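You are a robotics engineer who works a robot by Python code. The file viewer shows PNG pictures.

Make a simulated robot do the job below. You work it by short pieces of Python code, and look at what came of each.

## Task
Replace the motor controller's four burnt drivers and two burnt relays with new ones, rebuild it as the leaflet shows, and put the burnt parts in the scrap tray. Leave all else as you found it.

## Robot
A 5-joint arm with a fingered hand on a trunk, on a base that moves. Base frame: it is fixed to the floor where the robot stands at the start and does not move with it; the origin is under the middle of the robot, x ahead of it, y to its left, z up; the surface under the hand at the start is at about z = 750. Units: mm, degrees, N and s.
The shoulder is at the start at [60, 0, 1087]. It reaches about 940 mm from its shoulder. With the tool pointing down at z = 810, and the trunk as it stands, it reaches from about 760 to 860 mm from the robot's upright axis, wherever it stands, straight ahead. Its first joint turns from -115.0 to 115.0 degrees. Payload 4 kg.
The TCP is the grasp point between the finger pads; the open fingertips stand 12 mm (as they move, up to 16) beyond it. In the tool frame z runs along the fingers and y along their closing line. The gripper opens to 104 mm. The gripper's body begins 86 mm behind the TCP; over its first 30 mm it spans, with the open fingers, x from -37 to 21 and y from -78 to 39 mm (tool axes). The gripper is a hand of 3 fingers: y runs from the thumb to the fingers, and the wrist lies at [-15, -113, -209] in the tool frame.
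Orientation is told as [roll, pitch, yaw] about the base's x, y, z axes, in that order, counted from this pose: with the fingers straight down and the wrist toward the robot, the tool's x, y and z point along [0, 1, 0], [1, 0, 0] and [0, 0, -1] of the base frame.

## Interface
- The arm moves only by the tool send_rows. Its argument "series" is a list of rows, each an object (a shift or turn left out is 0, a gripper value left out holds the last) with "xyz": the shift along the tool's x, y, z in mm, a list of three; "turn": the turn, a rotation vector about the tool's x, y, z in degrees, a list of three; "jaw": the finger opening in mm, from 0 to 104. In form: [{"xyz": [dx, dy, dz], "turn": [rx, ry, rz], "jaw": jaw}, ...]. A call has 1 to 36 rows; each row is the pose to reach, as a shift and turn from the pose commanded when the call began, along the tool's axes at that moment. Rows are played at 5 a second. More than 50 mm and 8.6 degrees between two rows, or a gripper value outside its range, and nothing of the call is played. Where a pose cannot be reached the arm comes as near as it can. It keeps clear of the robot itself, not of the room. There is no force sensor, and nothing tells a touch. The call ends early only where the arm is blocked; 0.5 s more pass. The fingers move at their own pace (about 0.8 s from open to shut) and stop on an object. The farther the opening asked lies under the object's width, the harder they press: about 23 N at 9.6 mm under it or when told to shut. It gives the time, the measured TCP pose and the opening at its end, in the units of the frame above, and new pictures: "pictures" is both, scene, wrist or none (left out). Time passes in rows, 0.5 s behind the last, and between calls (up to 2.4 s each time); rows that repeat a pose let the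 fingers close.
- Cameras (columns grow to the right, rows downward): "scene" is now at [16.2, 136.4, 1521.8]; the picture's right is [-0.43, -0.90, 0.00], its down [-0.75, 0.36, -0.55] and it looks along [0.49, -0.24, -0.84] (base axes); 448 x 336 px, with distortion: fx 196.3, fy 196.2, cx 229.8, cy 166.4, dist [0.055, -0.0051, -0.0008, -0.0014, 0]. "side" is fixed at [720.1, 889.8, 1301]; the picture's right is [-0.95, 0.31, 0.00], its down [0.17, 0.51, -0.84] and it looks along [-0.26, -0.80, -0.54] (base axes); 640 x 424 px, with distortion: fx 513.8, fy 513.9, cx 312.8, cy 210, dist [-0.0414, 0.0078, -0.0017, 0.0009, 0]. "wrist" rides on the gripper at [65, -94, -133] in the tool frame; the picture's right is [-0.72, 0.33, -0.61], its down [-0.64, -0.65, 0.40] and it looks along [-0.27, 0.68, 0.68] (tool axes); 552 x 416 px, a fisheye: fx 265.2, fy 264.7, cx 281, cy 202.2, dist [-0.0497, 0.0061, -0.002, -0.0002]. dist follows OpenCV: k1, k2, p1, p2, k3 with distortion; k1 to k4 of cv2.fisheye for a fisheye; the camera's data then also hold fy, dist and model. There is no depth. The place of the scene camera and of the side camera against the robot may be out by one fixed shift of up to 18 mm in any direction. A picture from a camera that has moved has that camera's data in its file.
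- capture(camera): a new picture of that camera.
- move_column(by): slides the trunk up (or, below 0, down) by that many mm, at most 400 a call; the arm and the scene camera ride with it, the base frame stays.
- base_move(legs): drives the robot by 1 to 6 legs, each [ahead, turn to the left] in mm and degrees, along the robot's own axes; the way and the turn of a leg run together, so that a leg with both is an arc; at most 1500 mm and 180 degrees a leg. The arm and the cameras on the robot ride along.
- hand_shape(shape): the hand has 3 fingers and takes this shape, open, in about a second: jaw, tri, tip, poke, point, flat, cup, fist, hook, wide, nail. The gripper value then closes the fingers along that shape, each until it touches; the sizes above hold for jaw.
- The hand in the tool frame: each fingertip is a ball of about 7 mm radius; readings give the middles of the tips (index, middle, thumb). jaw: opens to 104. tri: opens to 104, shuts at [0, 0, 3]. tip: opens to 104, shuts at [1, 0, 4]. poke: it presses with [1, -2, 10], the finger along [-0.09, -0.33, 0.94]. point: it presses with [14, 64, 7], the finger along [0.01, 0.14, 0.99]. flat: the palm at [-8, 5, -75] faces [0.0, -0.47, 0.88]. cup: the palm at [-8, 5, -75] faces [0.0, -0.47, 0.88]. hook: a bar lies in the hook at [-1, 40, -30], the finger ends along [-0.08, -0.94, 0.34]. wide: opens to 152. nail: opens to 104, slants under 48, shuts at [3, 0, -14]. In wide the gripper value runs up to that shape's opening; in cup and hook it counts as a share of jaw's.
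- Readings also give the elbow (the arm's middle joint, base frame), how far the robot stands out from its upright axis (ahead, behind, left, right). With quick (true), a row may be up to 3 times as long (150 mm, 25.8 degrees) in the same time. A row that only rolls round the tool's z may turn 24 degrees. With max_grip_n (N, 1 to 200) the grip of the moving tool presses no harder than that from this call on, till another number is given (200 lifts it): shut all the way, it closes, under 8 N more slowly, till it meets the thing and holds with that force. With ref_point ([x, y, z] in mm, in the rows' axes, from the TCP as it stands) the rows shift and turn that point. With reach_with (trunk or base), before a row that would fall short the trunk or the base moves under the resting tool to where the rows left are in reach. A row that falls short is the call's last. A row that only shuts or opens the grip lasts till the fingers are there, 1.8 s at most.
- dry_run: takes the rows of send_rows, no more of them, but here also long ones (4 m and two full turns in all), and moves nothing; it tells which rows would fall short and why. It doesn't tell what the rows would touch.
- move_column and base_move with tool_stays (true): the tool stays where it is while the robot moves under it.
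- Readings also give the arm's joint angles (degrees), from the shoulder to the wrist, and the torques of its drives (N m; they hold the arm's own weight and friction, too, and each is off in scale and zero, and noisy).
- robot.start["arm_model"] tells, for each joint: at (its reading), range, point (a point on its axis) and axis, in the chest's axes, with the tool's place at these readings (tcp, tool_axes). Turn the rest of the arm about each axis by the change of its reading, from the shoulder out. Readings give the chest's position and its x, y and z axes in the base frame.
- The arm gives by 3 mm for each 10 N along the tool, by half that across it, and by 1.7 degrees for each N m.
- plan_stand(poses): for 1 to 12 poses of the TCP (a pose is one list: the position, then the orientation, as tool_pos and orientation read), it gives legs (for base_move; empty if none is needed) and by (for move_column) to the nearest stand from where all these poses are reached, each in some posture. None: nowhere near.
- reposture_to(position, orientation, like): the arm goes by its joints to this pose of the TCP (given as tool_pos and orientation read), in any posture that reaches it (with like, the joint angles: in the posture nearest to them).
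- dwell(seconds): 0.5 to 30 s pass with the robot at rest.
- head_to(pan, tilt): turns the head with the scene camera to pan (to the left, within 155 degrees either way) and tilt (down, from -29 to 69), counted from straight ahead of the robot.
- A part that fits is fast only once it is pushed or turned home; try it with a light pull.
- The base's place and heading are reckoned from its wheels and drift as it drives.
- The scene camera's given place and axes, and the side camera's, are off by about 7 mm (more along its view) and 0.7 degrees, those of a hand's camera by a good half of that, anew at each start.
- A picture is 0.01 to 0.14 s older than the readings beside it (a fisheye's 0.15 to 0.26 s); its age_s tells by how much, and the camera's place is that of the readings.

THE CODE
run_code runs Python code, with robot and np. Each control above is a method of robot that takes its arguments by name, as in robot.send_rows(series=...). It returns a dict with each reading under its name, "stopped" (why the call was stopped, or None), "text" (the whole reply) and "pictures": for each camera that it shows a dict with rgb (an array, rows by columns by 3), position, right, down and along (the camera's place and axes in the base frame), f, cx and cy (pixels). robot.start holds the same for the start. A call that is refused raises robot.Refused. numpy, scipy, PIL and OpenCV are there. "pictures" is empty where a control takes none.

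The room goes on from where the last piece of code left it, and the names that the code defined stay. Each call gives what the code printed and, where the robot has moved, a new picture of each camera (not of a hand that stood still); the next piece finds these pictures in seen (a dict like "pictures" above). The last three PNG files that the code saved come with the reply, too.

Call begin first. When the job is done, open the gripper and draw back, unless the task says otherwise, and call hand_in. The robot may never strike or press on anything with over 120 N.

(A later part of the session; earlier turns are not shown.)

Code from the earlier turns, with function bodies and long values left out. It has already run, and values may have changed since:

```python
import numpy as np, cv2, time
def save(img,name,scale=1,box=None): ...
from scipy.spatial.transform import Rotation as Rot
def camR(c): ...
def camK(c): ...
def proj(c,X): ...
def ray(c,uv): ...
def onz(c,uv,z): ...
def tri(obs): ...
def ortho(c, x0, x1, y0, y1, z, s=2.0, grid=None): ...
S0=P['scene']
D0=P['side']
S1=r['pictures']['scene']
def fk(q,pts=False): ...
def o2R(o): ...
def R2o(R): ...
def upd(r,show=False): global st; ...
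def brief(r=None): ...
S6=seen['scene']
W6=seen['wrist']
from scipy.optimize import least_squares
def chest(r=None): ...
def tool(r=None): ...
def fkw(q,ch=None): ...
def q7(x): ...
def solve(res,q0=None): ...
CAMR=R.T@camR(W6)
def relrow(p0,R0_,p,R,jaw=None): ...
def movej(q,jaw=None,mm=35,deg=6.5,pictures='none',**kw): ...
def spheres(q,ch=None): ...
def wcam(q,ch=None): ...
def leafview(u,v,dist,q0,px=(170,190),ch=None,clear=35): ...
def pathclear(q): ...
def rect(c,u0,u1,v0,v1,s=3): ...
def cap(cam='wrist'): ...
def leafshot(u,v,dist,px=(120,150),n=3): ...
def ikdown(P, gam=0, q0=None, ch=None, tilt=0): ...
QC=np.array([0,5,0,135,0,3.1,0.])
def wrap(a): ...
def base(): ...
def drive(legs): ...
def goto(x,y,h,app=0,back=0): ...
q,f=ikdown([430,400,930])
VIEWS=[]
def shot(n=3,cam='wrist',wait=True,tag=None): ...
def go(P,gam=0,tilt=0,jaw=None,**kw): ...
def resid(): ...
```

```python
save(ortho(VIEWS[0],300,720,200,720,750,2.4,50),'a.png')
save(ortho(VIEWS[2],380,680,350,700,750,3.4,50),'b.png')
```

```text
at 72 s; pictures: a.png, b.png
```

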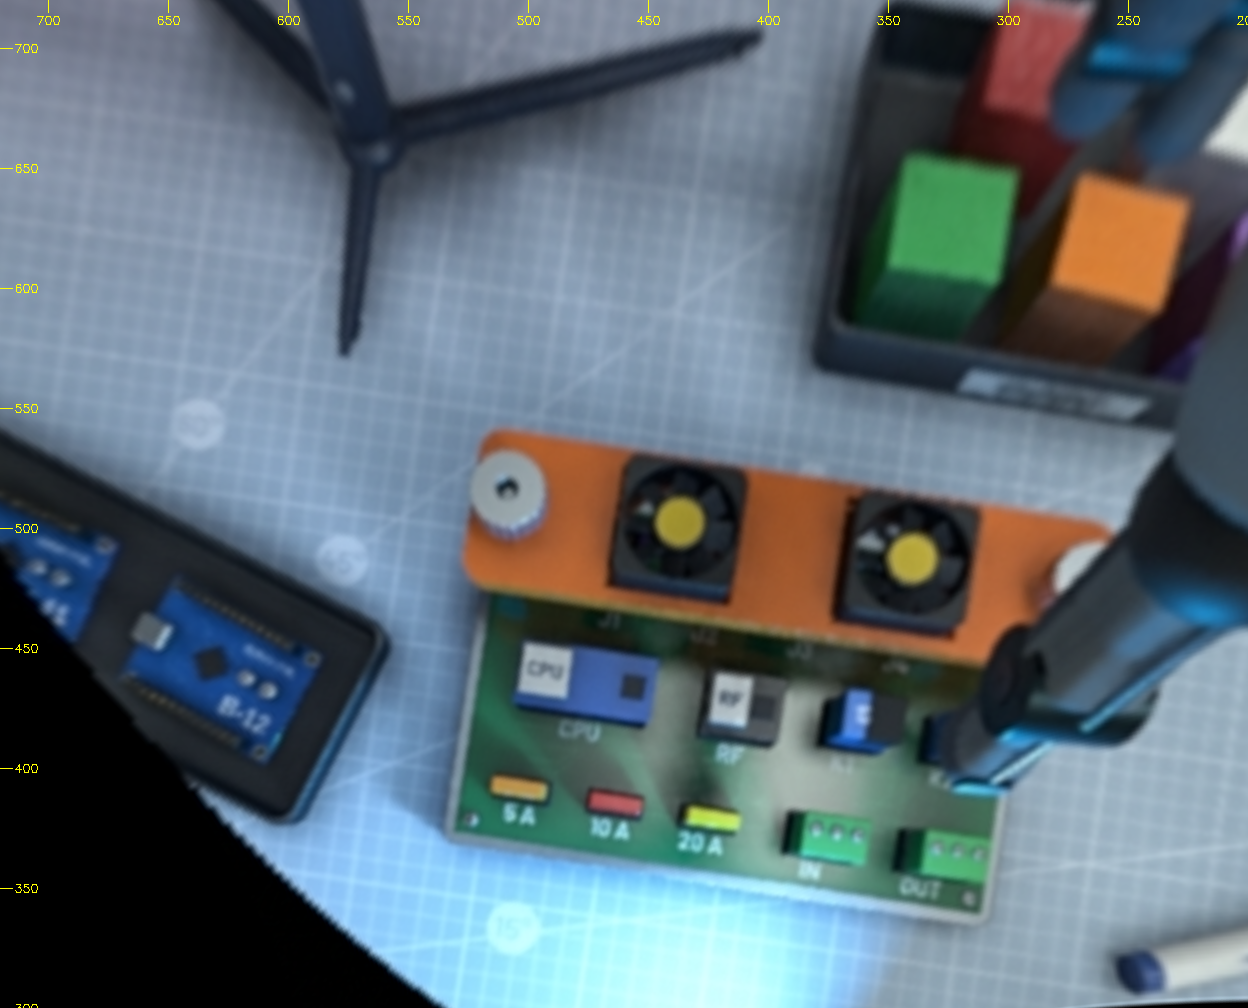

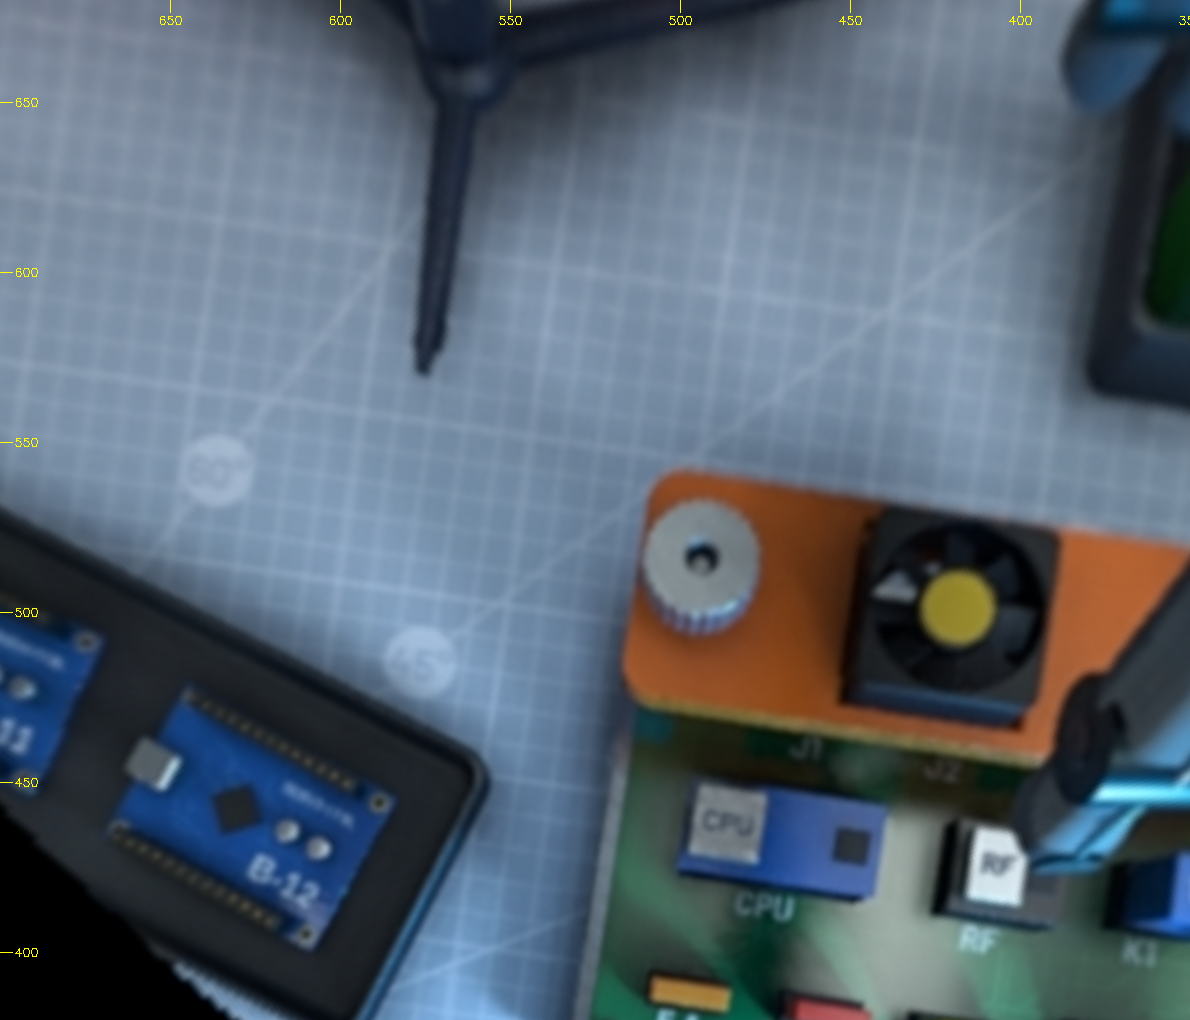

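```python
def Rz(a): return Rot.from_euler('z',a,degrees=True).as_matrix()
def setpose(c,p,R):
    d=dict(c); d.update(position=np.array(p,float),right=R[:,0].copy(),down=R[:,1].copy(),along=R[:,2].copy()); return d
yy,xx=np.mgrid[:416,:552]
WMASK=(np.hypot(xx-281,yy-202)<270)&(xx>3)&(xx<548)&(yy>3)&(yy<412)
hm=np.zeros((416,552),np.uint8); cv2.fillPoly(hm,[np.array([(360,135),(400,140),(552,180),(552,416),(470,416),(400,300),(330,322),(290,290),(300,230),(345,165)])],1)
WMASK=(WMASK&(hm==0)).astype(np.float32)
def gridfield(c,rad=420,maxfoot=3.0):
    p=c['position']; a=camR(c)[:,2]
    cx,cy=p[:2]+100*a[:2]
    xs=np.arange(np.round(cx-rad),np.round(cx+rad),1.); ys=np.arange(np.round(cy-rad),np.round(cy+rad),1.)
    X,Y=np.meshgrid(xs,ys,indexing='ij'); G=np.stack([X,Y,np.zeros_like(X)],-1)
    uv=proj(c,G).astype(np.float32)
    src=c.get('rgbf',c['rgb']).astype(np.float32)
    im=cv2.remap(src,uv[...,0],uv[...,1],cv2.INTER_CUBIC)
    msk=WMASK if c['model']=='fisheye' else np.ones(src.shape[:2],np.float32)
    m=cv2.remap(msk,uv[...,0],uv[...,1],cv2.INTER_NEAREST)>0
    du=np.gradient(uv,axis=0); dv=np.gradient(uv,axis=1)
    det=np.abs(du[...,0]*dv[...,1]-du[...,1]*dv[...,0])+1e-9
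    fx=np.linalg.norm(dv,axis=-1)/det; fy=np.linalg.norm(du,axis=-1)/det
    L=np.log(np.maximum(im[...,:2].mean(-1),1)+5)
    H=L-cv2.GaussianBlur(L,(0,0),4)
    Ls=cv2.GaussianBlur(L,(0,0),3.5); g=np.hypot(*np.gradient(Ls))
    ims=cv2.GaussianBlur(im,(0,0),2)+3
    col=(ims[...,2]>ims[...,0]*1.0)&(ims[...,0]>.42*ims[...,2])&(ims[...,1]>.7*ims[...,2])&(ims[...,1]<1.05*ims[...,2])&(ims[...,1]>55)
    bad=(g>.022)|(np.abs(H)>.2)|~col|~m
    m=cv2.dilate(bad.astype(np.uint8),np.ones((7,7),np.uint8))==0
    return X,Y,H,m,fx,fy,uv
def gridmeas(c,sig=7,step=10,**kw):
    X,Y,H,m,fx,fy,uv=gridfield(c,**kw)
    B=lambda A:cv2.GaussianBlur(A.astype(np.float32),(0,0),sig)[::step,::step]
    mf=m.astype(np.float32); w=B(mf); rms=np.sqrt(B(mf*H*H)/(w+1e-6))
    out=[]
    for k,(C,ft) in enumerate([(X,fx),(Y,fy)]):
        z=(B(mf*H*np.cos(C*2*np.pi/10))+1j*B(mf*H*np.sin(C*2*np.pi/10)))/(w+1e-6)
        coh=np.abs(z)/(rms+1e-4)
        ok=(w>.75)&(coh>.2)&(np.abs(z)>.0025)&(ft[::step,::step]<3.2)
        d=np.angle(z)*10/2/np.pi
        for i,j in zip(*np.nonzero(ok)):
            out.append((uv[i*step,j*step,0],uv[i*step,j*step,1],k,C[i*step,j*step]-d[i,j],ft[i*step,j*step],coh[i,j],X[i*step,j*step],Y[i*step,j*step],d[i,j]))
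    return np.array(out).reshape(-1,9)
def gridglobal(c,angs):
    X,Y,H,m,fx,fy,uv=gridfield(c,rad=330)
    ok=m&(np.maximum(fx,fy)<2.3); x=X[ok]; y=Y[ok]; h=H[ok]; h=h-h.mean(); x0,y0=x.mean(),y.mean()
    sc=[]
    for a in angs:
        ca,sa=np.cos(np.radians(a)),np.sin(np.radians(a)); u=ca*(x-x0)-sa*(y-y0)+x0; v=sa*(x-x0)+ca*(y-y0)+y0
        sc.append(abs((h*np.exp(2j*np.pi*u/10)).mean())+abs((h*np.exp(2j*np.pi*v/10)).mean()))
    a=angs[int(np.argmax(sc))]
    ca,sa=np.cos(np.radians(a)),np.sin(np.radians(a)); u=ca*(x-x0)-sa*(y-y0)+x0; v=sa*(x-x0)+ca*(y-y0)+y0
    offs=[];profs=[]
    for C in (u,v):
        d=np.angle((h*np.exp(2j*np.pi*C/10)).mean())*10/2/np.pi
        pr=[h[np.abs((C-d-10*k+25)%50-25)<1.2].mean() for k in range(5)]
        offs.append((d+10*int(np.argmax(pr))+25)%50-25); profs.append(np.round(np.array(pr)*100,1))
    # correction: rotate by a about (x0,y0), then shift by -offs
    Rc=Rz(a); t=np.array([x0,y0,0])-Rc@np.array([x0,y0,0])-np.array([offs[0],offs[1],0])
    return Rc,t,(a,np.round(offs,1),profs,round(max(sc),4),int(ok.sum()))
def gridfit(c,iters=3,prior=(3.,0.6),verbose=False):
    p0=c['position'].copy(); Ra=camR(c); x=np.zeros(6)
    for it in range(iters):
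        cc=setpose(c,p0+x[:3],Rot.from_rotvec(x[3:],degrees=True).as_matrix()@Ra)
        M=gridmeas(cc)
        if len(M)<20: return c,dict(n=len(M),ok=False)
        v=ray(setpose(c,p0,np.eye(3)),M[:,:2]); k=M[:,2].astype(int); sg=.1*M[:,4]*np.maximum(1,.4/M[:,5])+.03
        def rr(x):
            w=v@(Rot.from_rotvec(x[3:],degrees=True).as_matrix()@Ra).T; p=p0+x[:3]
            G=p+w*(-p[2]/w[:,2])[:,None]
            return (G[np.arange(len(G)),k]-M[:,3]+5)%10-5
        for fs in ([8,3] if it==0 else [1.5]):
            s=least_squares(lambda x:np.r_[rr(x)/sg,x[:3]/prior[0],x[3:]/prior[1]],x,loss='cauchy',f_scale=fs); x=s.x
    r=rr(x); cov=np.linalg.inv(s.jac.T@s.jac)
    cc=setpose(c,p0+x[:3],Rot.from_rotvec(x[3:],degrees=True).as_matrix()@Ra)
    return cc,dict(n=len(M),ok=True,med=round(float(np.median(np.abs(r))),3),inl=round(float((np.abs(r)<.6).mean()),2),dx=np.round(x,2),sd=np.round(np.sqrt(np.diag(cov)),3),**({'M':M,'r':r} if verbose else {}))
OR=Rz(7.5); OT=np.array([0,0,-750.])
def toM(c): return setpose(c,OR@c['position']+OT,OR@camR(c))
t0=time.time()
Rc,t,info=gridglobal(toM(VIEWS[2]),np.arange(-3,3,.1)); print(info,time.time()-t0)
OR=Rc@OR; OT=Rc@OT+t; print(OT)
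for W in VIEWS:
    cc,info=gridfit(toM(W),iters=4,verbose=True); W['M']=cc; M=info.pop('M'); r=info.pop('r'); print(info,time.time()-t0)
    print(gridglobal(cc,np.array([0.]))[2])
im=cv2.resize(W['rgb'],None,fx=2,fy=2)
for m_,r_ in zip(M,r): cv2.circle(im,(int(m_[0]*2+m_[2]*4),int(m_[1]*2)),2,(0,255,0) if abs(r_)<.3 else (255,255,0) if abs(r_)<.6 else (255,0,0),-1)
save(im,'a.png')
```

```text
(np.float64(0.7000000000000033), array([-24.4,  10.7]), [array([1.7, 1.6, 1.4, 3.1, 1.5], dtype=float32), array([1.9, 3.3, 1.7, 1.8, 1.9], dtype=float32)], np.float64(0.0174), 57156) 0.699373722076416
[  31.75  -16.52 -750.  ]
{'n': 1883, 'ok': True, 'med': 0.146, 'inl': 0.97, 'dx': array([-0.88, -1.64, -3.76,  0.18, -0.21,  0.12]), 'sd': array([0.06, 0.04, 0.04, 0.01, 0.01, 0.  ])} 2.826763868331909
(np.float64(0.0), array([0., 0.]), [array([2.7, 1.5, 1.6, 1.4, 1.2], dtype=float32), array([3.1, 1.6, 1.5, 1.7, 1.7], dtype=float32)], np.float64(0.0173), 68785)
{'n': 1423, 'ok': True, 'med': 0.111, 'inl': 0.97, 'dx': array([-1.68, -0.51, -2.46,  0.12, -0.28,  0.1 ]), 'sd': array([0.04, 0.04, 0.03, 0.01, 0.01, 0.  ])} 5.472391128540039
(np.float64(0.0), array([-0., -0.]), [array([3.2, 1.6, 1.7, 1.7, 1.5], dtype=float32), array([3.5, 1.8, 1.9, 1.9, 1.8], dtype=float32)], np.float64(0.0189), 52462)
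{'n': 1667, 'ok': True, 'med': 0.113, 'inl': 0.97, 'dx': array([-0.18, -1.42, -1.93,  0.27, -0.18,  0.06]), 'sd': array([0.04, 0.04, 0.04, 0.01, 0.01, 0.  ])} 7.0059144496917725
(np.float64(0.0), array([-0. , -0.1]), [array([3.1, 1.5, 1.6, 1.5, 1.4], dtype=float32), array([3.5, 1.8, 1.9, 1.9, 1.9], dtype=float32)], np.float64(0.0189), 56918)
at 72 s; pictures: a.png
```

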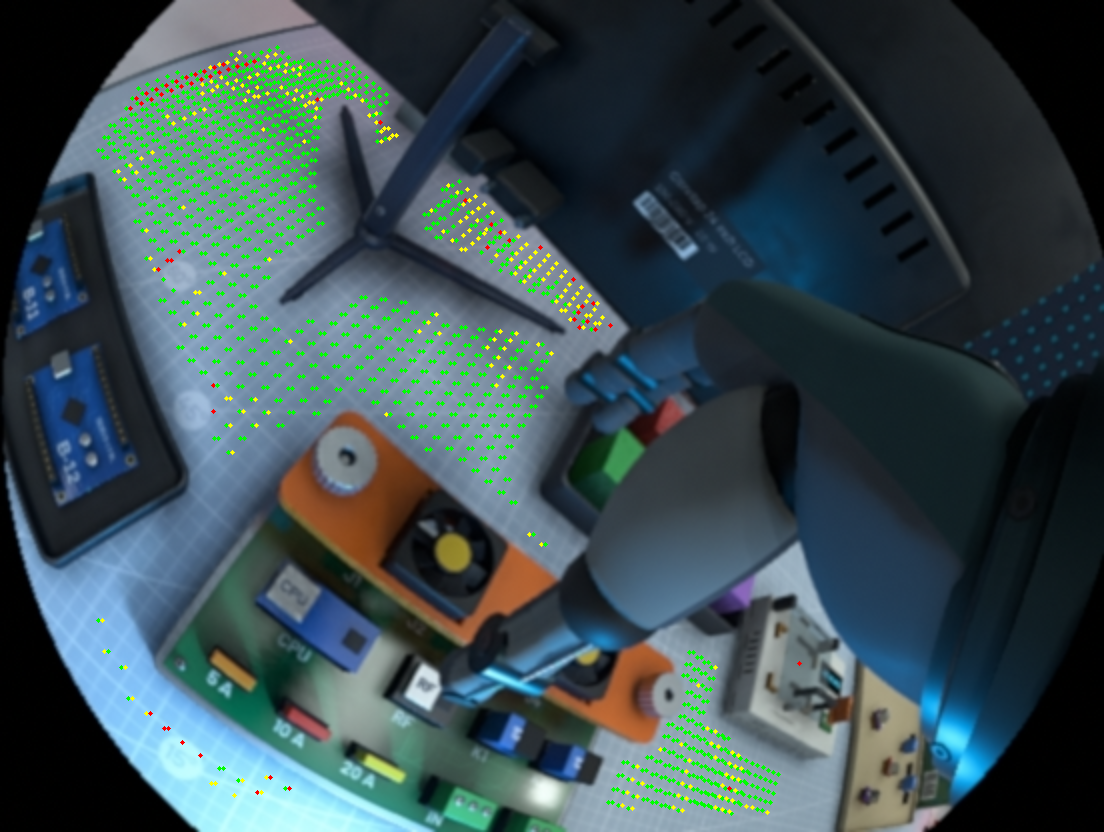

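```python
BOX=[('lamp',(245,355,750),(305,425,862)),('stand',(160,235,750),(295,325,895)),('monitor',(612,305,800),(720,900,1200)),('board',(355,305,750),(520,550,818)),('blocks',(540,185,750),(690,385,800)),('easel',(100,-330,750),(345,130,1015))]
def clearance(q,ch=None,skip=()):
    X,rr=spheres(q,ch); best=(1e9,None)
    for n,a,b in BOX:
        if n in skip: continue
        d=np.linalg.norm(np.maximum(np.maximum(np.array(a)-X,X-np.array(b)),0),axis=1)-rr
        if d.min()<best[0]: best=(round(float(d.min())),n,int(d.argmin()))
    return best
def pathcl(q,qa=None,**kw):
    qa=np.array(st['joint angles']) if qa is None else qa
    return min((clearance(qa+(q-qa)*t,**kw) for t in np.linspace(0,1,25)),key=lambda b:b[0])
go((470,430,900),jaw=20)
for P_,g,ti in [((450,520,880),0,0),((440,600,860),20,0),((500,450,880),-20,0),((520,400,880),0,25),((470,430,900),0,-25),((420,450,1000),25,10),((430,330,960),-25,0),((520,330,860),15,15),((500,250,860),0,0)]:
    q,f=ikdown(P_,g,st['joint angles'],tilt=ti); cl=pathcl(q); print(P_,g,ti,q,cl,end=' ')
    if cl[0]<15 or np.abs(f).max()>1: print('skip'); continue
    movej(q); W=shot(2)
    cc,info=gridfit(toM(W),iters=3); W['M']=cc; print(info)
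save(np.vstack([np.hstack([v['rgb'] for v in VIEWS[-6:-3]]),np.hstack([v['rgb'] for v in VIEWS[-3:]])]),'a.png')
```

```text
(450, 520, 880) 0 0 [ -9.57  39.83   0.   120.57   0.   -17.44   0.01] (46, 'board', 0) {'n': 1676, 'ok': True, 'med': 0.14, 'inl': 0.9, 'dx': array([-1.13,  1.07, -1.79,  0.02, -0.27,  0.16]), 'sd': array([0.05, 0.05, 0.04, 0.01, 0.01, 0.  ])}
(440, 600, 860) 20 0 [-16.76  44.47   0.   123.37   0.   -29.22  31.17] (37, 'board', 0) {'n': 1523, 'ok': True, 'med': 0.134, 'inl': 0.91, 'dx': array([-0.48,  0.1 , -3.92, -0.02, -0.29, -0.02]), 'sd': array([0.05, 0.06, 0.03, 0.01, 0.01, 0.  ])}
(500, 450, 880) -20 0 [ -4.4   44.02   0.   112.57   0.   -17.97 -31.16] (29, 'board', 0) {'n': 1194, 'ok': True, 'med': 0.112, 'inl': 0.94, 'dx': array([-0.2 ,  0.52, -1.32,  0.17, -0.16,  0.28]), 'sd': array([0.06, 0.07, 0.06, 0.01, 0.01, 0.01])}
(520, 400, 880) 0 25 [  2.32  50.76   0.   116.86   0.   -49.63   0.01] (40, 'board', 0) {'n': 1037, 'ok': True, 'med': 0.135, 'inl': 0.96, 'dx': array([-0.86, -2.37, -1.09,  0.06, -0.19,  0.13]), 'sd': array([0.05, 0.06, 0.07, 0.01, 0.01, 0.01])}
(470, 430, 900) 0 -25 [ 0.12 45.23  0.   95.13  0.   27.63  0.02] (28, 'board', 0) {'n': 2307, 'ok': True, 'med': 0.111, 'inl': 0.94, 'dx': array([-1.69, -1.03, -3.65,  0.15, -0.27,  0.07]), 'sd': array([0.05, 0.03, 0.01, 0.  , 0.01, 0.  ])}
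(420, 450, 1000) 25 10 [  0.54  20.22   0.   139.53   0.   -32.47  32.09] (66, 'board', 0) {'n': 1832, 'ok': True, 'med': 0.175, 'inl': 0.95, 'dx': array([-0.42, -1.51, -2.27,  0.1 , -0.2 ,  0.03]), 'sd': array([0.09, 0.07, 0.05, 0.01, 0.01, 0.  ])}
(430, 330, 960) -25 0 [  8.98  27.87   0.   125.67   0.   -17.19 -37.76] (121, 'stand', 2) {'n': 1629, 'ok': True, 'med': 0.131, 'inl': 0.95, 'dx': array([-1.48,  1.04, -1.79, -0.03, -0.32,  0.33]), 'sd': array([0.07, 0.05, 0.05, 0.01, 0.01, 0.  ])}
(520, 330, 860) 15 15 [  9.84  52.71   0.   110.49   0.   -37.24  18.65] (26, 'board', 0) {'n': 1074, 'ok': True, 'med': 0.097, 'inl': 0.98, 'dx': array([-2.44, -1.36, -1.16,  0.07, -0.19,  0.07]), 'sd': array([0.04, 0.06, 0.04, 0.01, 0.01, 0.  ])}
(500, 250, 860) 0 0 [16.56 51.36  0.   98.47  0.   -6.84 -0.  ] (23, 'board', 0) {'n': 1209, 'ok': True, 'med': 0.102, 'inl': 0.96, 'dx': array([-1.92, -2.99, -3.29,  0.07, -0.27,  0.24]), 'sd': array([0.07, 0.04, 0.03, 0.01, 0.02, 0.  ])}
at 94 s; pictures: scene, wrist, side, a.png
```

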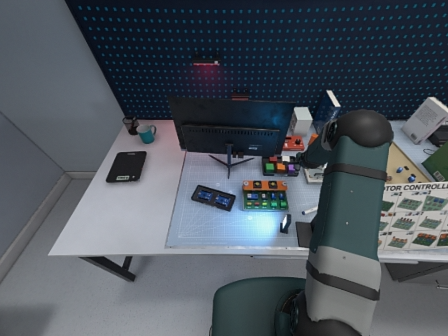

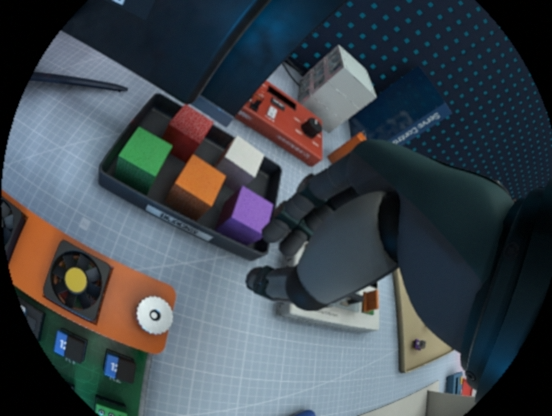

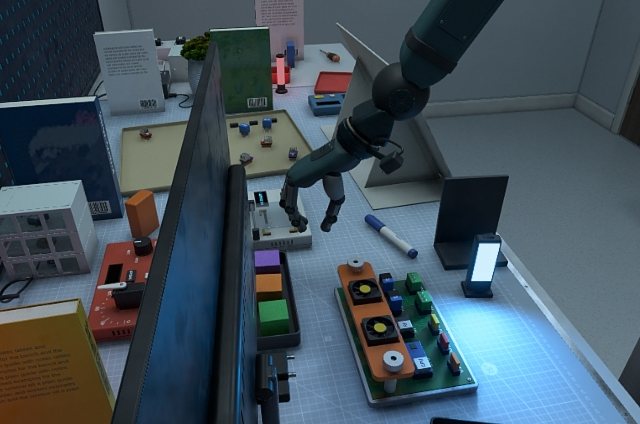

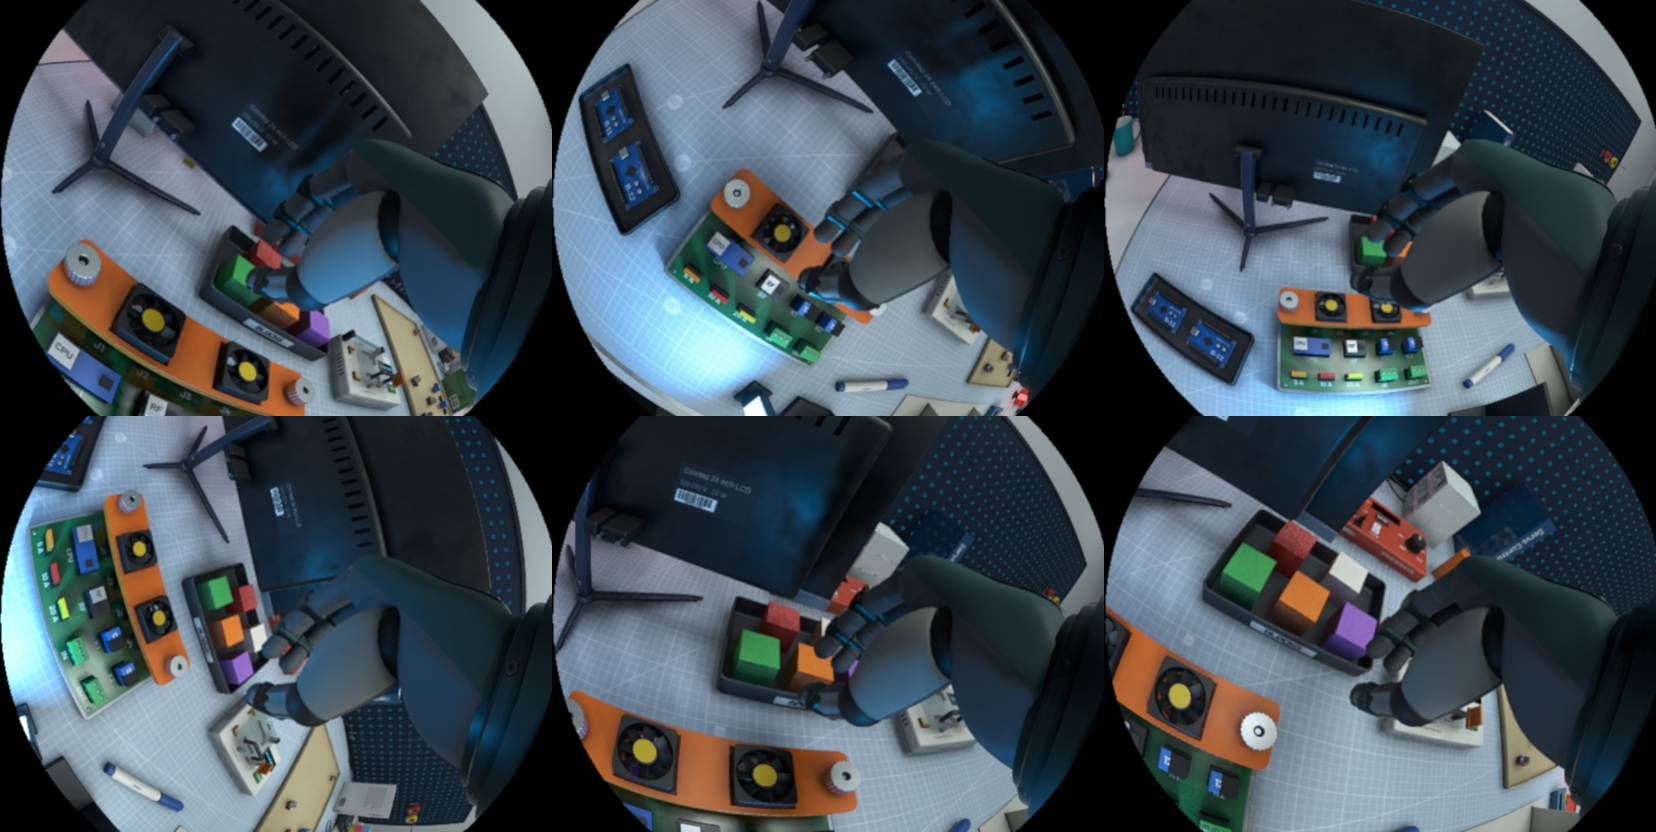

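```python
Ms=[gridmeas(W['M']) for W in VIEWS]
def intr(c,z):
    d=dict(c); d.update(f=265.2+z[0],fy=264.7+z[1],cx=281+z[2],cy=202.2+z[3],dist=np.array([-0.0497+z[4]*.01,0.0061+z[5]*.01,-0.002,-0.0002])); return d
def resall(x,useI=1):
    out=[]
    for i,(W,M) in enumerate(zip(VIEWS,Ms)):
        y=x[7+6*i:13+6*i]; c=W['M']; c=intr(setpose(c,c['position']+y[:3],Rot.from_rotvec(y[3:],degrees=True).as_matrix()@camR(c)),x[:6]*useI)
        G=onz(c,M[:,:2],0); k=M[:,2].astype(int); G[:,1]=(G[:,1]-500)*(1+x[6]*.001*useI)+500
        out.append(((G[np.arange(len(G)),k]-M[:,3]+5)%10-5)/(.1*M[:,4]*np.maximum(1,.4/M[:,5])+.03))
    return np.concatenate(out+[x[:7]*.1])
t0=time.time()
x0=np.zeros(7+6*len(Ms)); r0=resall(x0)
s=least_squares(resall,x0,loss='cauchy',f_scale=1.,max_nfev=12); print(time.time()-t0,np.median(np.abs(r0)),np.median(np.abs(s.fun)),s.x[:7]); print(s.x[7:].reshape(-1,6))
```

```text
7.0490641593933105 0.564747069704724 0.47880272977606575 [ 0.52  0.79  0.24  0.21 -0.3   0.17  1.46]
[[-0.67  0.01 -0.06 -0.04 -0.07 -0.08]
 [-0.69  0.43 -0.17 -0.08 -0.11 -0.1 ]
 [-0.67  0.27 -0.24 -0.07 -0.12 -0.09]
 [-0.59 -0.5  -0.19  0.   -0.1  -0.03]
 [-0.74 -0.4  -0.17 -0.03 -0.09 -0.03]
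 [-0.31 -0.3  -0.16  0.02 -0.08 -0.03]
 [-0.11 -0.23 -0.73  0.04 -0.08 -0.05]
 [-0.47 -0.15  0.33 -0.05 -0.06 -0.04]
 [-1.15  0.42 -0.71 -0.07 -0.09 -0.09]
 [-0.26  0.03  0.3  -0.01 -0.02 -0.05]
 [-0.6   0.41 -0.39 -0.06 -0.08 -0.11]
 [-0.51  0.33 -0.06 -0.06 -0.06 -0.1 ]]
at 94 s; pictures: none, as the robot has not moved
```

```python
x=s.x.copy()
for rep in range(2):
    s=least_squares(resall,x,loss='soft_l1',f_scale=.7,max_nfev=30,x_scale='jac'); x=s.x; print(np.median(np.abs(s.fun)),x[:7],s.cost)
print(x[7:].reshape(-1,6).mean(0))
cov=np.linalg.inv(s.jac.T@s.jac); print(np.sqrt(np.diag(cov))[:7])
# residual map in the image and on the mat
r=s.fun[:-7]; A=np.vstack(Ms); sg=.1*A[:,4]*np.maximum(1,.4/A[:,5])+.03; r=r*sg
for k in (0,1):
    a=A[A[:,2]==k]; rk=r[A[:,2]==k]; print('axis',k)
    print([(int(v),round(float(np.median(rk[a[:,6+k]//30==v//30])),2)) for v in np.unique(a[:,6+k]//30*30) if (a[:,6+k]//30==v//30).sum()>60])
```

```text
0.48792681086637446 [ 0.61  0.86  0.24  0.19 -0.31  0.17  1.57] 5694.667011603869
0.4879284238544631 [ 0.61  0.86  0.24  0.19 -0.31  0.17  1.57] 5694.667011602633
[-0.66  0.09 -0.16 -0.04 -0.09 -0.07]
[0.05 0.04 0.04 0.04 0.02 0.02 0.09]
axis 0
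[(180, -0.82), (210, 0.14), (240, 0.09), (270, 0.02), (300, 0.0), (330, 0.11), (360, 0.0), (390, -0.02), (420, -0.01), (450, -0.0), (480, -0.0), (510, -0.01), (540, 0.0), (570, -0.01), (600, 0.06), (630, 0.03), (660, -0.04), (690, -0.01)]
axis 1
[(60, -0.1), (90, 0.01), (120, -0.07), (150, 0.12), (180, -0.12), (210, 0.05), (240, -0.01), (270, -0.04), (300, 0.01), (330, 0.05), (390, 0.03), (420, -0.06), (450, 0.03), (480, 0.02), (510, -0.04), (540, 0.04), (570, -0.01), (600, 0.02), (630, 0.03), (660, 0.06), (690, -0.05), (720, -0.04), (750, 0.02), (780, -0.08), (810, -0.1), (840, 0.94)]
at 94 s; pictures: none, as the robot has not moved
```

```python
ZI=x[:6].copy(); GS=1+x[6]*.001
def gco(C,k): return C if k==0 else (C-500)*GS+500
def gridmeas(c,sig=7,step=10,**kw):
    X,Y,H,m,fx,fy,uv=gridfield(c,**kw)
    B=lambda A:cv2.GaussianBlur(A.astype(np.float32),(0,0),sig)[::step,::step]
    mf=m.astype(np.float32); w=B(mf); rms=np.sqrt(B(mf*H*H)/(w+1e-6))
    out=[]
    for k,(C,ft) in enumerate([(X,fx),(Y,fy)]):
        Cg=gco(C,k)
        z=(B(mf*H*np.cos(Cg*2*np.pi/10))+1j*B(mf*H*np.sin(Cg*2*np.pi/10)))/(w+1e-6)
        coh=np.abs(z)/(rms+1e-4)
        ok=(w>.75)&(coh>.2)&(np.abs(z)>.0025)&(ft[::step,::step]<3.2)&(Y[::step,::step]<825)&(X[::step,::step]>205)
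        d=np.angle(z)*10/2/np.pi
        for i,j in zip(*np.nonzero(ok)):
            out.append((uv[i*step,j*step,0],uv[i*step,j*step,1],k,C[i*step,j*step]-d[i,j],ft[i*step,j*step],coh[i,j],X[i*step,j*step],Y[i*step,j*step],d[i,j]))
    return np.array(out).reshape(-1,9)
for i,W in enumerate(VIEWS):
    y=x[7+6*i:13+6*i]; c=W['M']; c=intr(setpose(c,c['position']+y[:3],Rot.from_rotvec(y[3:],degrees=True).as_matrix()@camR(c)),ZI)
    W['M'],info=gridfit(c,iters=2); print(info['med'],info['dx'])
CP0=np.array([65,-94,-133.]); CR0=CAMR.copy()
def he(z,Ws,src='tool'):
    Rh=CR0@Rot.from_rotvec(z[3:6],degrees=True).as_matrix(); ph=CP0+z[:3]
    Ro=Rot.from_rotvec(z[9:12],degrees=True).as_matrix()@OR; out=[]
    for W in Ws:
        p,R=tool(W['st']) if src=='tool' else fkw(W['st']['joint angles'],chest(W['st']))
        c=W['M']; Rt=camR(c)@Rh.T; pt=c['position']-Rt@ph
        out.append(np.r_[pt-(Ro@p+OT+z[6:9]),Rot.from_matrix(Rt@(Ro@R).T).as_rotvec(degrees=True)*8])
    return np.array(out)
for src in ('tool','fk'):
    s2=least_squares(lambda z:np.r_[he(z,VIEWS,src).ravel(),z[:3]/5,z[9:11]*5],np.zeros(12)); print(src,s2.x,np.sqrt(np.diag(np.linalg.inv(s2.jac.T@s2.jac)))*.5); print(he(s2.x,VIEWS,src)/[1,1,1,8,8,8])
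    if src=='tool': zhe=s2.x
```

```text
0.107 [-0.    0.03 -0.   -0.   -0.   -0.  ]
0.094 [-0.02  0.   -0.   -0.   -0.   -0.  ]
0.09 [ 0.03 -0.03  0.04  0.    0.01  0.  ]
0.104 [ 0.09 -0.12  0.06  0.02  0.02  0.01]
0.094 [ 0.11 -0.26  0.11  0.05  0.03  0.01]
0.1 [-0.01  0.01  0.01 -0.    0.   -0.  ]
0.121 [-0.    0.01  0.01 -0.    0.   -0.  ]
0.094 [ 0.1  -0.04  0.04  0.01  0.02  0.  ]
0.144 [ 0.07 -0.1   0.07  0.01  0.01  0.  ]
0.105 [ 0.02  0.01  0.01  0.    0.   -0.  ]
0.092 [-0.   -0.01  0.    0.    0.    0.  ]
0.094 [ 0.01 -0.01  0.    0.    0.    0.  ]
tool [-2.85  3.22  3.15  0.22  0.35  0.23 -4.46  1.38 -0.37  0.04 -0.03  0.07] [0.43 0.5  0.55 0.04 0.04 0.06 0.94 1.02 0.75 0.05 0.05 0.05]
[[-0.24 -0.67 -0.36  0.08 -0.01  0.01]
 [-0.06  0.23 -0.88  0.03 -0.04 -0.03]
 [-0.38 -0.4  -0.34 -0.03  0.03  0.01]
 [ 0.11 -0.61 -0.29  0.03 -0.02  0.15]
 [ 1.38  0.16 -0.11 -0.01  0.03 -0.12]
 [ 0.08  0.02 -0.28 -0.06  0.05  0.02]
 [ 0.18  0.5   1.15  0.04  0.11  0.06]
 [-0.42 -0.38  0.58  0.01 -0.05 -0.04]
 [-0.39 -0.7  -0.34 -0.09  0.1  -0.05]
 [-0.6   0.58  0.56 -0.01 -0.11 -0.03]
 [ 0.66  0.4  -0.13  0.04  0.02 -0.02]
 [-0.32  0.88  0.45 -0.   -0.05  0.09]]
fk [-2.52  2.34  2.58  0.17  0.29  0.25 -2.41 -0.18 -0.4  -0.01 -0.08  0.07] [0.43 0.5  0.55 0.04 0.04 0.06 0.94 1.02 0.75 0.05 0.05 0.05]
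[[ 0.19  0.39 -0.23  0.03 -0.01  0.03]
 [ 0.24  0.17  0.05 -0.01 -0.04  0.03]
 [-0.23 -0.68  0.07  0.02  0.02 -0.02]
 [-0.31 -0.37 -0.38 -0.03  0.04  0.03]
 [ 0.08 -0.03 -0.21 -0.03 -0.07  0.  ]
 [ 0.2  -0.1   0.45  0.01 -0.01 -0.01]
 [-0.01 -0.45  0.11  0.04  0.1  -0.08]
 [-0.57  0.3  -0.2   0.04  0.03  0.02]
 [ 0.03 -0.45 -0.34 -0.02  0.02 -0.02]
 [-0.2   0.47  0.18 -0.03  0.    0.  ]
 [ 0.38  0.07  0.27  0.02 -0.03 -0.04]
 [ 0.2   0.7   0.21 -0.01 -0.05  0.03]]
at 94 s; pictures: none, as the robot has not moved
```

```python
z=(zhe+s2.x)/2
CP=CP0+z[:3]; CR=CR0@Rot.from_rotvec(z[3:6],degrees=True).as_matrix()
OR=Rz(z[11])@OR; OT=OT+z[6:9]
CAMP=CP; CAMR=CR; W6=intr(W6,ZI)
def vtool(W):
    c=W['M']; Rt=camR(c)@CR.T; return c['position']-Rt@CP,Rt
def patch(c,cx,cy,z,h,s=3.,hy=None):
    hy=hy or h
    xs=cx+h-(np.arange(int(2*h*s))+.5)/s; ys=cy+hy-(np.arange(int(2*hy*s))+.5)/s
    X,Y=np.meshgrid(xs,ys,indexing='ij'); uv=proj(c,np.stack([X,Y,np.full_like(X,z)],-1)).astype(np.float32)
    return cv2.remap(c.get('rgbf',c['rgb']).astype(np.float32),uv[...,0],uv[...,1],cv2.INTER_CUBIC)
def u8(a): return np.clip(a,0,255).astype(np.uint8)
def sweep(ids,cx,cy,h,zs,hy=None):
    sc=[]
    for z in zs:
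        Ps=[]
        for i in ids:
            a=patch(VIEWS[i]['M'],cx,cy,z,h,2,hy); a=a-cv2.GaussianBlur(a,(0,0),5); Ps.append((a/np.linalg.norm(a)).ravel())
        Ps=np.array(Ps); C=Ps@Ps.T; n=len(ids); sc.append((C.sum()-n)/(n*n-n))
    return round(float(zs[int(np.argmax(sc))]),2),round(float(max(sc)),2)
nL,e=tri([(VIEWS[0]['M'],(245/2,398/2)),(VIEWS[1]['M'],(187/2.4,414/2.4)),(VIEWS[2]['M'],(415/2.4,547/2.4)),(VIEWS[6]['M'],(82,259)),(VIEWS[7]['M'],(737-552,193))]); print(nL,e)
nR,e=tri([(VIEWS[2]['M'],(803/2.4,833/2.4)),(VIEWS[11]['M'],(155,315)),(VIEWS[9]['M'],(178,665-416)),(VIEWS[10]['M'],(846-552,775-416))]); print(nR,e)
ims=[ortho(VIEWS[i]['M'],340,500,350,600,9,2.6,20) for i in (1,9,7,11)]
save(np.vstack([np.hstack(ims[:2]),np.hstack(ims[2:])]),'a.png')
```

```text
[436.67 546.07  71.16] [array([ 0. , -0.7]), array([-0.7,  0.6]), array([0.2, 0.2]), array([1.3, 1. ]), array([-0.5, -0.5])]
[434.27 359.25  72.25] [array([-0.5, -0.2]), array([-1.2, -0.3]), array([1. , 0.9]), array([-0.1,  0.5])]
at 94 s; pictures: a.png
```

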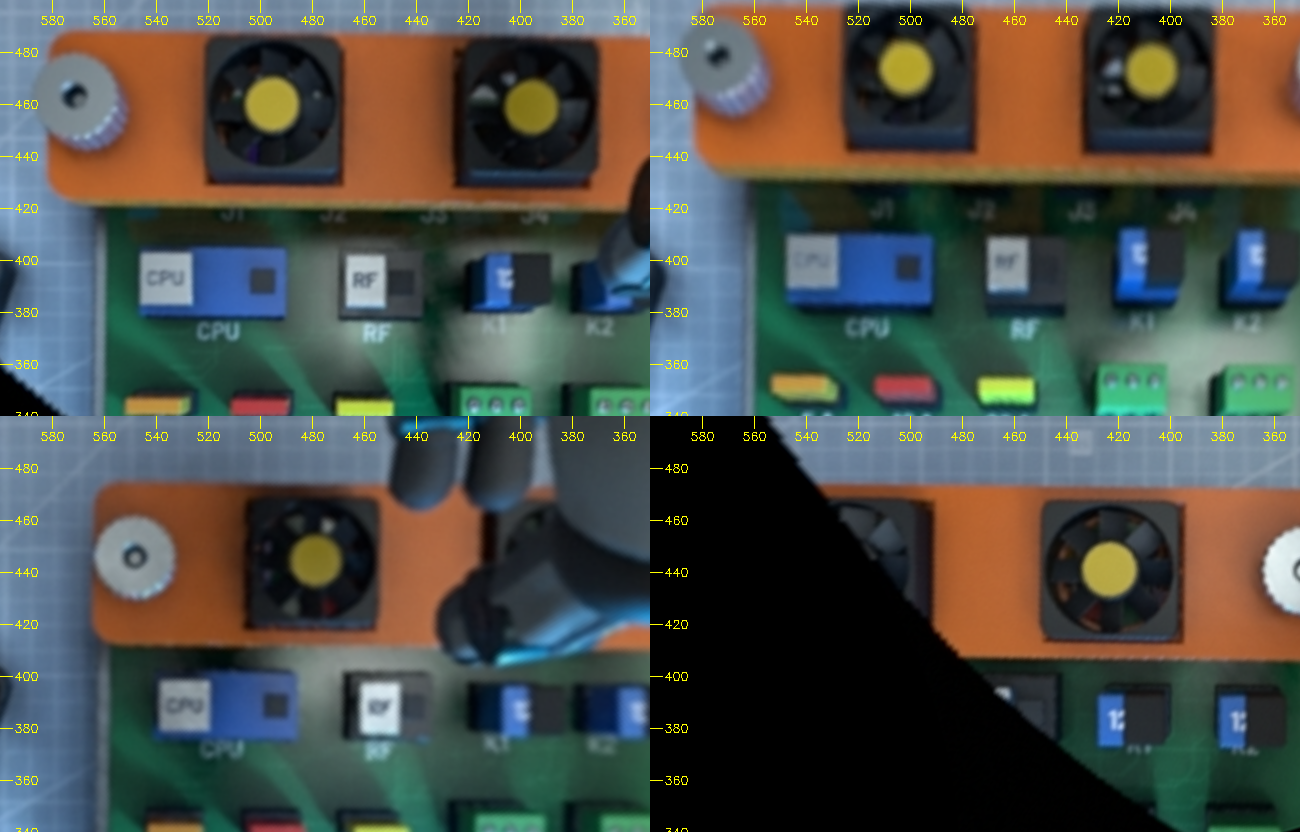

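```python
def vcam(c,T,size,px=440):
    T=np.array(T,float); a=T-c['position']; D=np.linalg.norm(a); a/=D
    up=np.array([1.,0,1.]) if a[2]<-.5 and abs(a[1])<.45 else np.array([0,0,1.])
    if a[2]<-.88: up=np.array([1.,0,0])
    r=np.cross(a,up); r/=np.linalg.norm(r); d=np.cross(a,r)
    f=px*D/size
    return dict(position=c['position'],right=r,down=d,along=a,f=f,fy=f,cx=(px-1)/2,cy=(px-1)/2,dist=np.zeros(5),model='radial')
def vview(c,T,size=60,px=440,lines=(),gain=1.,label=None,gamma=1.,ret=False):
    v=vcam(c,T,size,px); j,i=np.mgrid[:px,:px]
    D=np.stack([(i-v['cx'])/v['f'],(j-v['cy'])/v['f'],np.ones((px,px))],-1)@camR(v).T*200+v['position']
    uv=proj(c,D).astype(np.float32)
    im=cv2.remap(c.get('rgbf',c['rgb']).astype(np.float32),uv[...,0],uv[...,1],cv2.INTER_LANCZOS4)
    im=u8(255*(np.clip(im*gain,0,255)/255)**gamma)
    for k,l in enumerate(lines):
        col=(255,255,0)
        if isinstance(l,tuple): l,col=l
        cv2.polylines(im,[np.round(proj(v,np.array(l,float))*16).astype(np.int32)],False,col,1,cv2.LINE_AA,4)
    if label is not None: cv2.putText(im,str(label),(4,16),0,.55,(255,255,255),1,cv2.LINE_AA)
    return (im,v) if ret else im
def circ(C,r,n=40,R=np.eye(3)):
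    t=np.linspace(0,2*np.pi,n+1); return np.array(C)+np.stack([r*np.cos(t),r*np.sin(t),0*t],1)@R.T
def rectl(C,dx,dy,a=0,R=None):
    R=Rz(a) if R is None else R
    return np.array(C)+np.array([[1,1,0],[1,-1,0],[-1,-1,0],[-1,1,0],[1,1,0]])*[dx/2,dy/2,0]@R.T
def boxl(C,dx,dy,z0,z1,a=0,R=None):
    R=Rz(a) if R is None else R
    A=rectl(np.array(C)+R[:,2]*z0,dx,dy,R=R); B=rectl(np.array(C)+R[:,2]*z1,dx,dy,R=R)
    return [A,B]+[np.array([A[i],B[i]]) for i in range(4)]
def tile(ims,n=3):
    ims=list(ims)
    while len(ims)%n: ims.append(np.zeros_like(ims[0]))
    return np.vstack([np.hstack(ims[i:i+n]) for i in range(0,len(ims),n)])
print('nutL',sweep([0,1,2,6,7],nL[0],nL[1],10,np.arange(60,80,.25)),'nutR',sweep([2,9,10,11],nR[0],nR[1],10,np.arange(60,80,.25)))
print('fanL',sweep([0,1,2,6,7,9],436,488,12,np.arange(55,80,.25)),'fanR',sweep([0,1,6,9,10,11],435,417,12,np.arange(55,80,.25)))
print('PCB text CPU',sweep([0,1,2,7,9],372,516,5,np.arange(0,20,.25),12),'5A',sweep([0,1,2,7,9],335,535,5,np.arange(0,20,.25),10))
print('relay top',sweep([0,1,2,7,9,11],385,410,8,np.arange(20,45,.25),8))
L=[circ([*nL[:2],71.3],12),circ([*nL[:2],59],12),circ([*nR[:2],71.3],12),circ([*nR[:2],59],12)]
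save(tile([vview(VIEWS[i]['M'],T-[0,0,6],60,lines=L if k else [],label=i) for i,T,k in [(2,nL,0),(6,nL,0),(11,nR,0),(2,nL,1),(6,nL,1),(10,nR,1)]]),'a.png')
```

```text
nutL (70.25, 0.85) nutR (70.75, 0.76)
fanL (67.0, 0.86) fanR (66.75, 0.79)
PCB text CPU (14.0, 0.83) 5A (14.25, 0.91)
relay top (43.5, 0.87)
at 94 s; pictures: a.png
```

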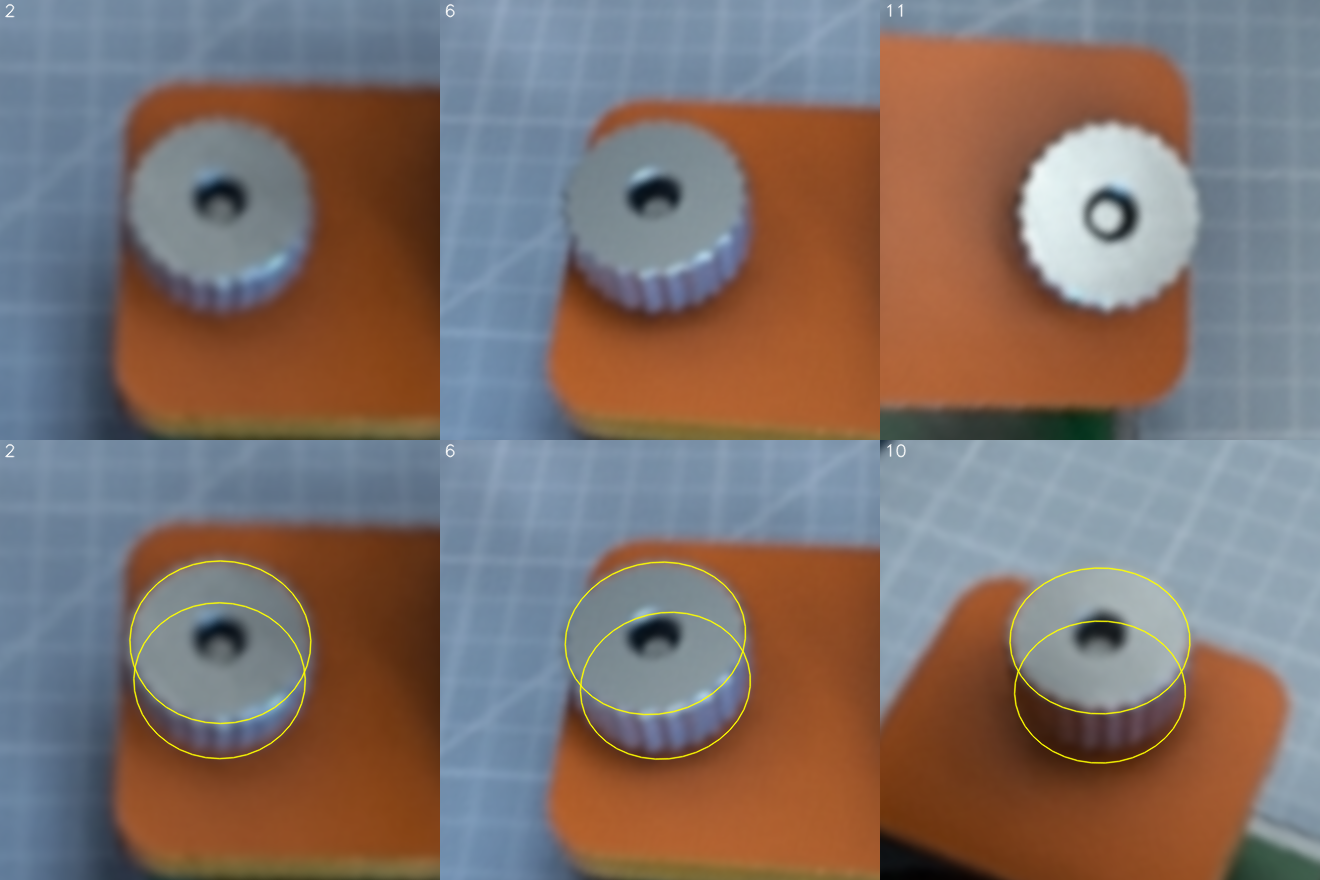

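```python
go((400,250,900),jaw=40)
ims=[];ims2=[]
def toolcam(W): return intr(setpose(W,CP,CR),ZI)
def ball(c,C,r=7):
    a=np.array(C)-c['position']; a/=np.linalg.norm(a); u=np.cross(a,[.3,.2,.9]); u/=np.linalg.norm(u); return circ(C,r,R=np.stack([u,np.cross(a,u),a],1))
def jaw(w,n=1,**kw):
    return upd(robot.send_rows(series=[{'jaw':float(w)}]*n,**kw))
for sh in ['tip','tri','nail']:
    upd(robot.hand_shape(shape=sh))
    for w in [40,24,10]:
        jaw(w); print(sh,w,st['gripper_width'],st['fingertips'])
        if w==24:
            W=shot(2,tag=sh); c=toolcam(W)
            ims.append(vview(c,[0,0,0],90,lines=[ball(c,t) for t in st['fingertips']],label=sh,gamma=.7))
            D=cap('side'); ims2.append(vview(D,tool()[0]+[0,0,30],150,gamma=.7))
save(tile(ims+ims2),'a.png')
```

```text
tip 40 40.2 [[0.1, 25.8, 3.6], [-9.5, -3.8, -47.3], [-0.7, -28.7, 3.0]]
tip 24 23.0 [[0.4, 18.8, 4.1], [-9.5, -3.8, -47.3], [0.4, -19.0, 2.2]]
tip 10 11.4 [[2.5, 6.5, 1.9], [-8.9, -4.5, -50.1], [0.7, -5.8, 1.0]]
tri 40 39.8 [[8.4, 26.5, 3.8], [-8.9, 27.6, 3.5], [-0.3, -28.0, 2.4]]
tri 24 25.1 [[7.9, 18.6, 3.6], [-9.3, 18.5, 4.0], [-0.3, -19.2, 3.7]]
tri 10 12.4 [[9.4, 11.1, 3.3], [-8.8, 10.3, 3.1], [-0.3, -10.5, 1.6]]
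nail 40 41.8 [[1.2, 26.8, -14.1], [-9.4, -4.1, -46.8], [0.8, -27.8, -14.8]]
nail 24 26.1 [[2.8, 18.5, -13.6], [-9.4, -4.1, -46.8], [2.2, -20.7, -15.9]]
nail 10 10.2 [[2.8, 10.5, -13.9], [-9.5, -3.5, -48.3], [2.1, -12.9, -15.9]]
at 113 s; pictures: scene, wrist, side, a.png
```

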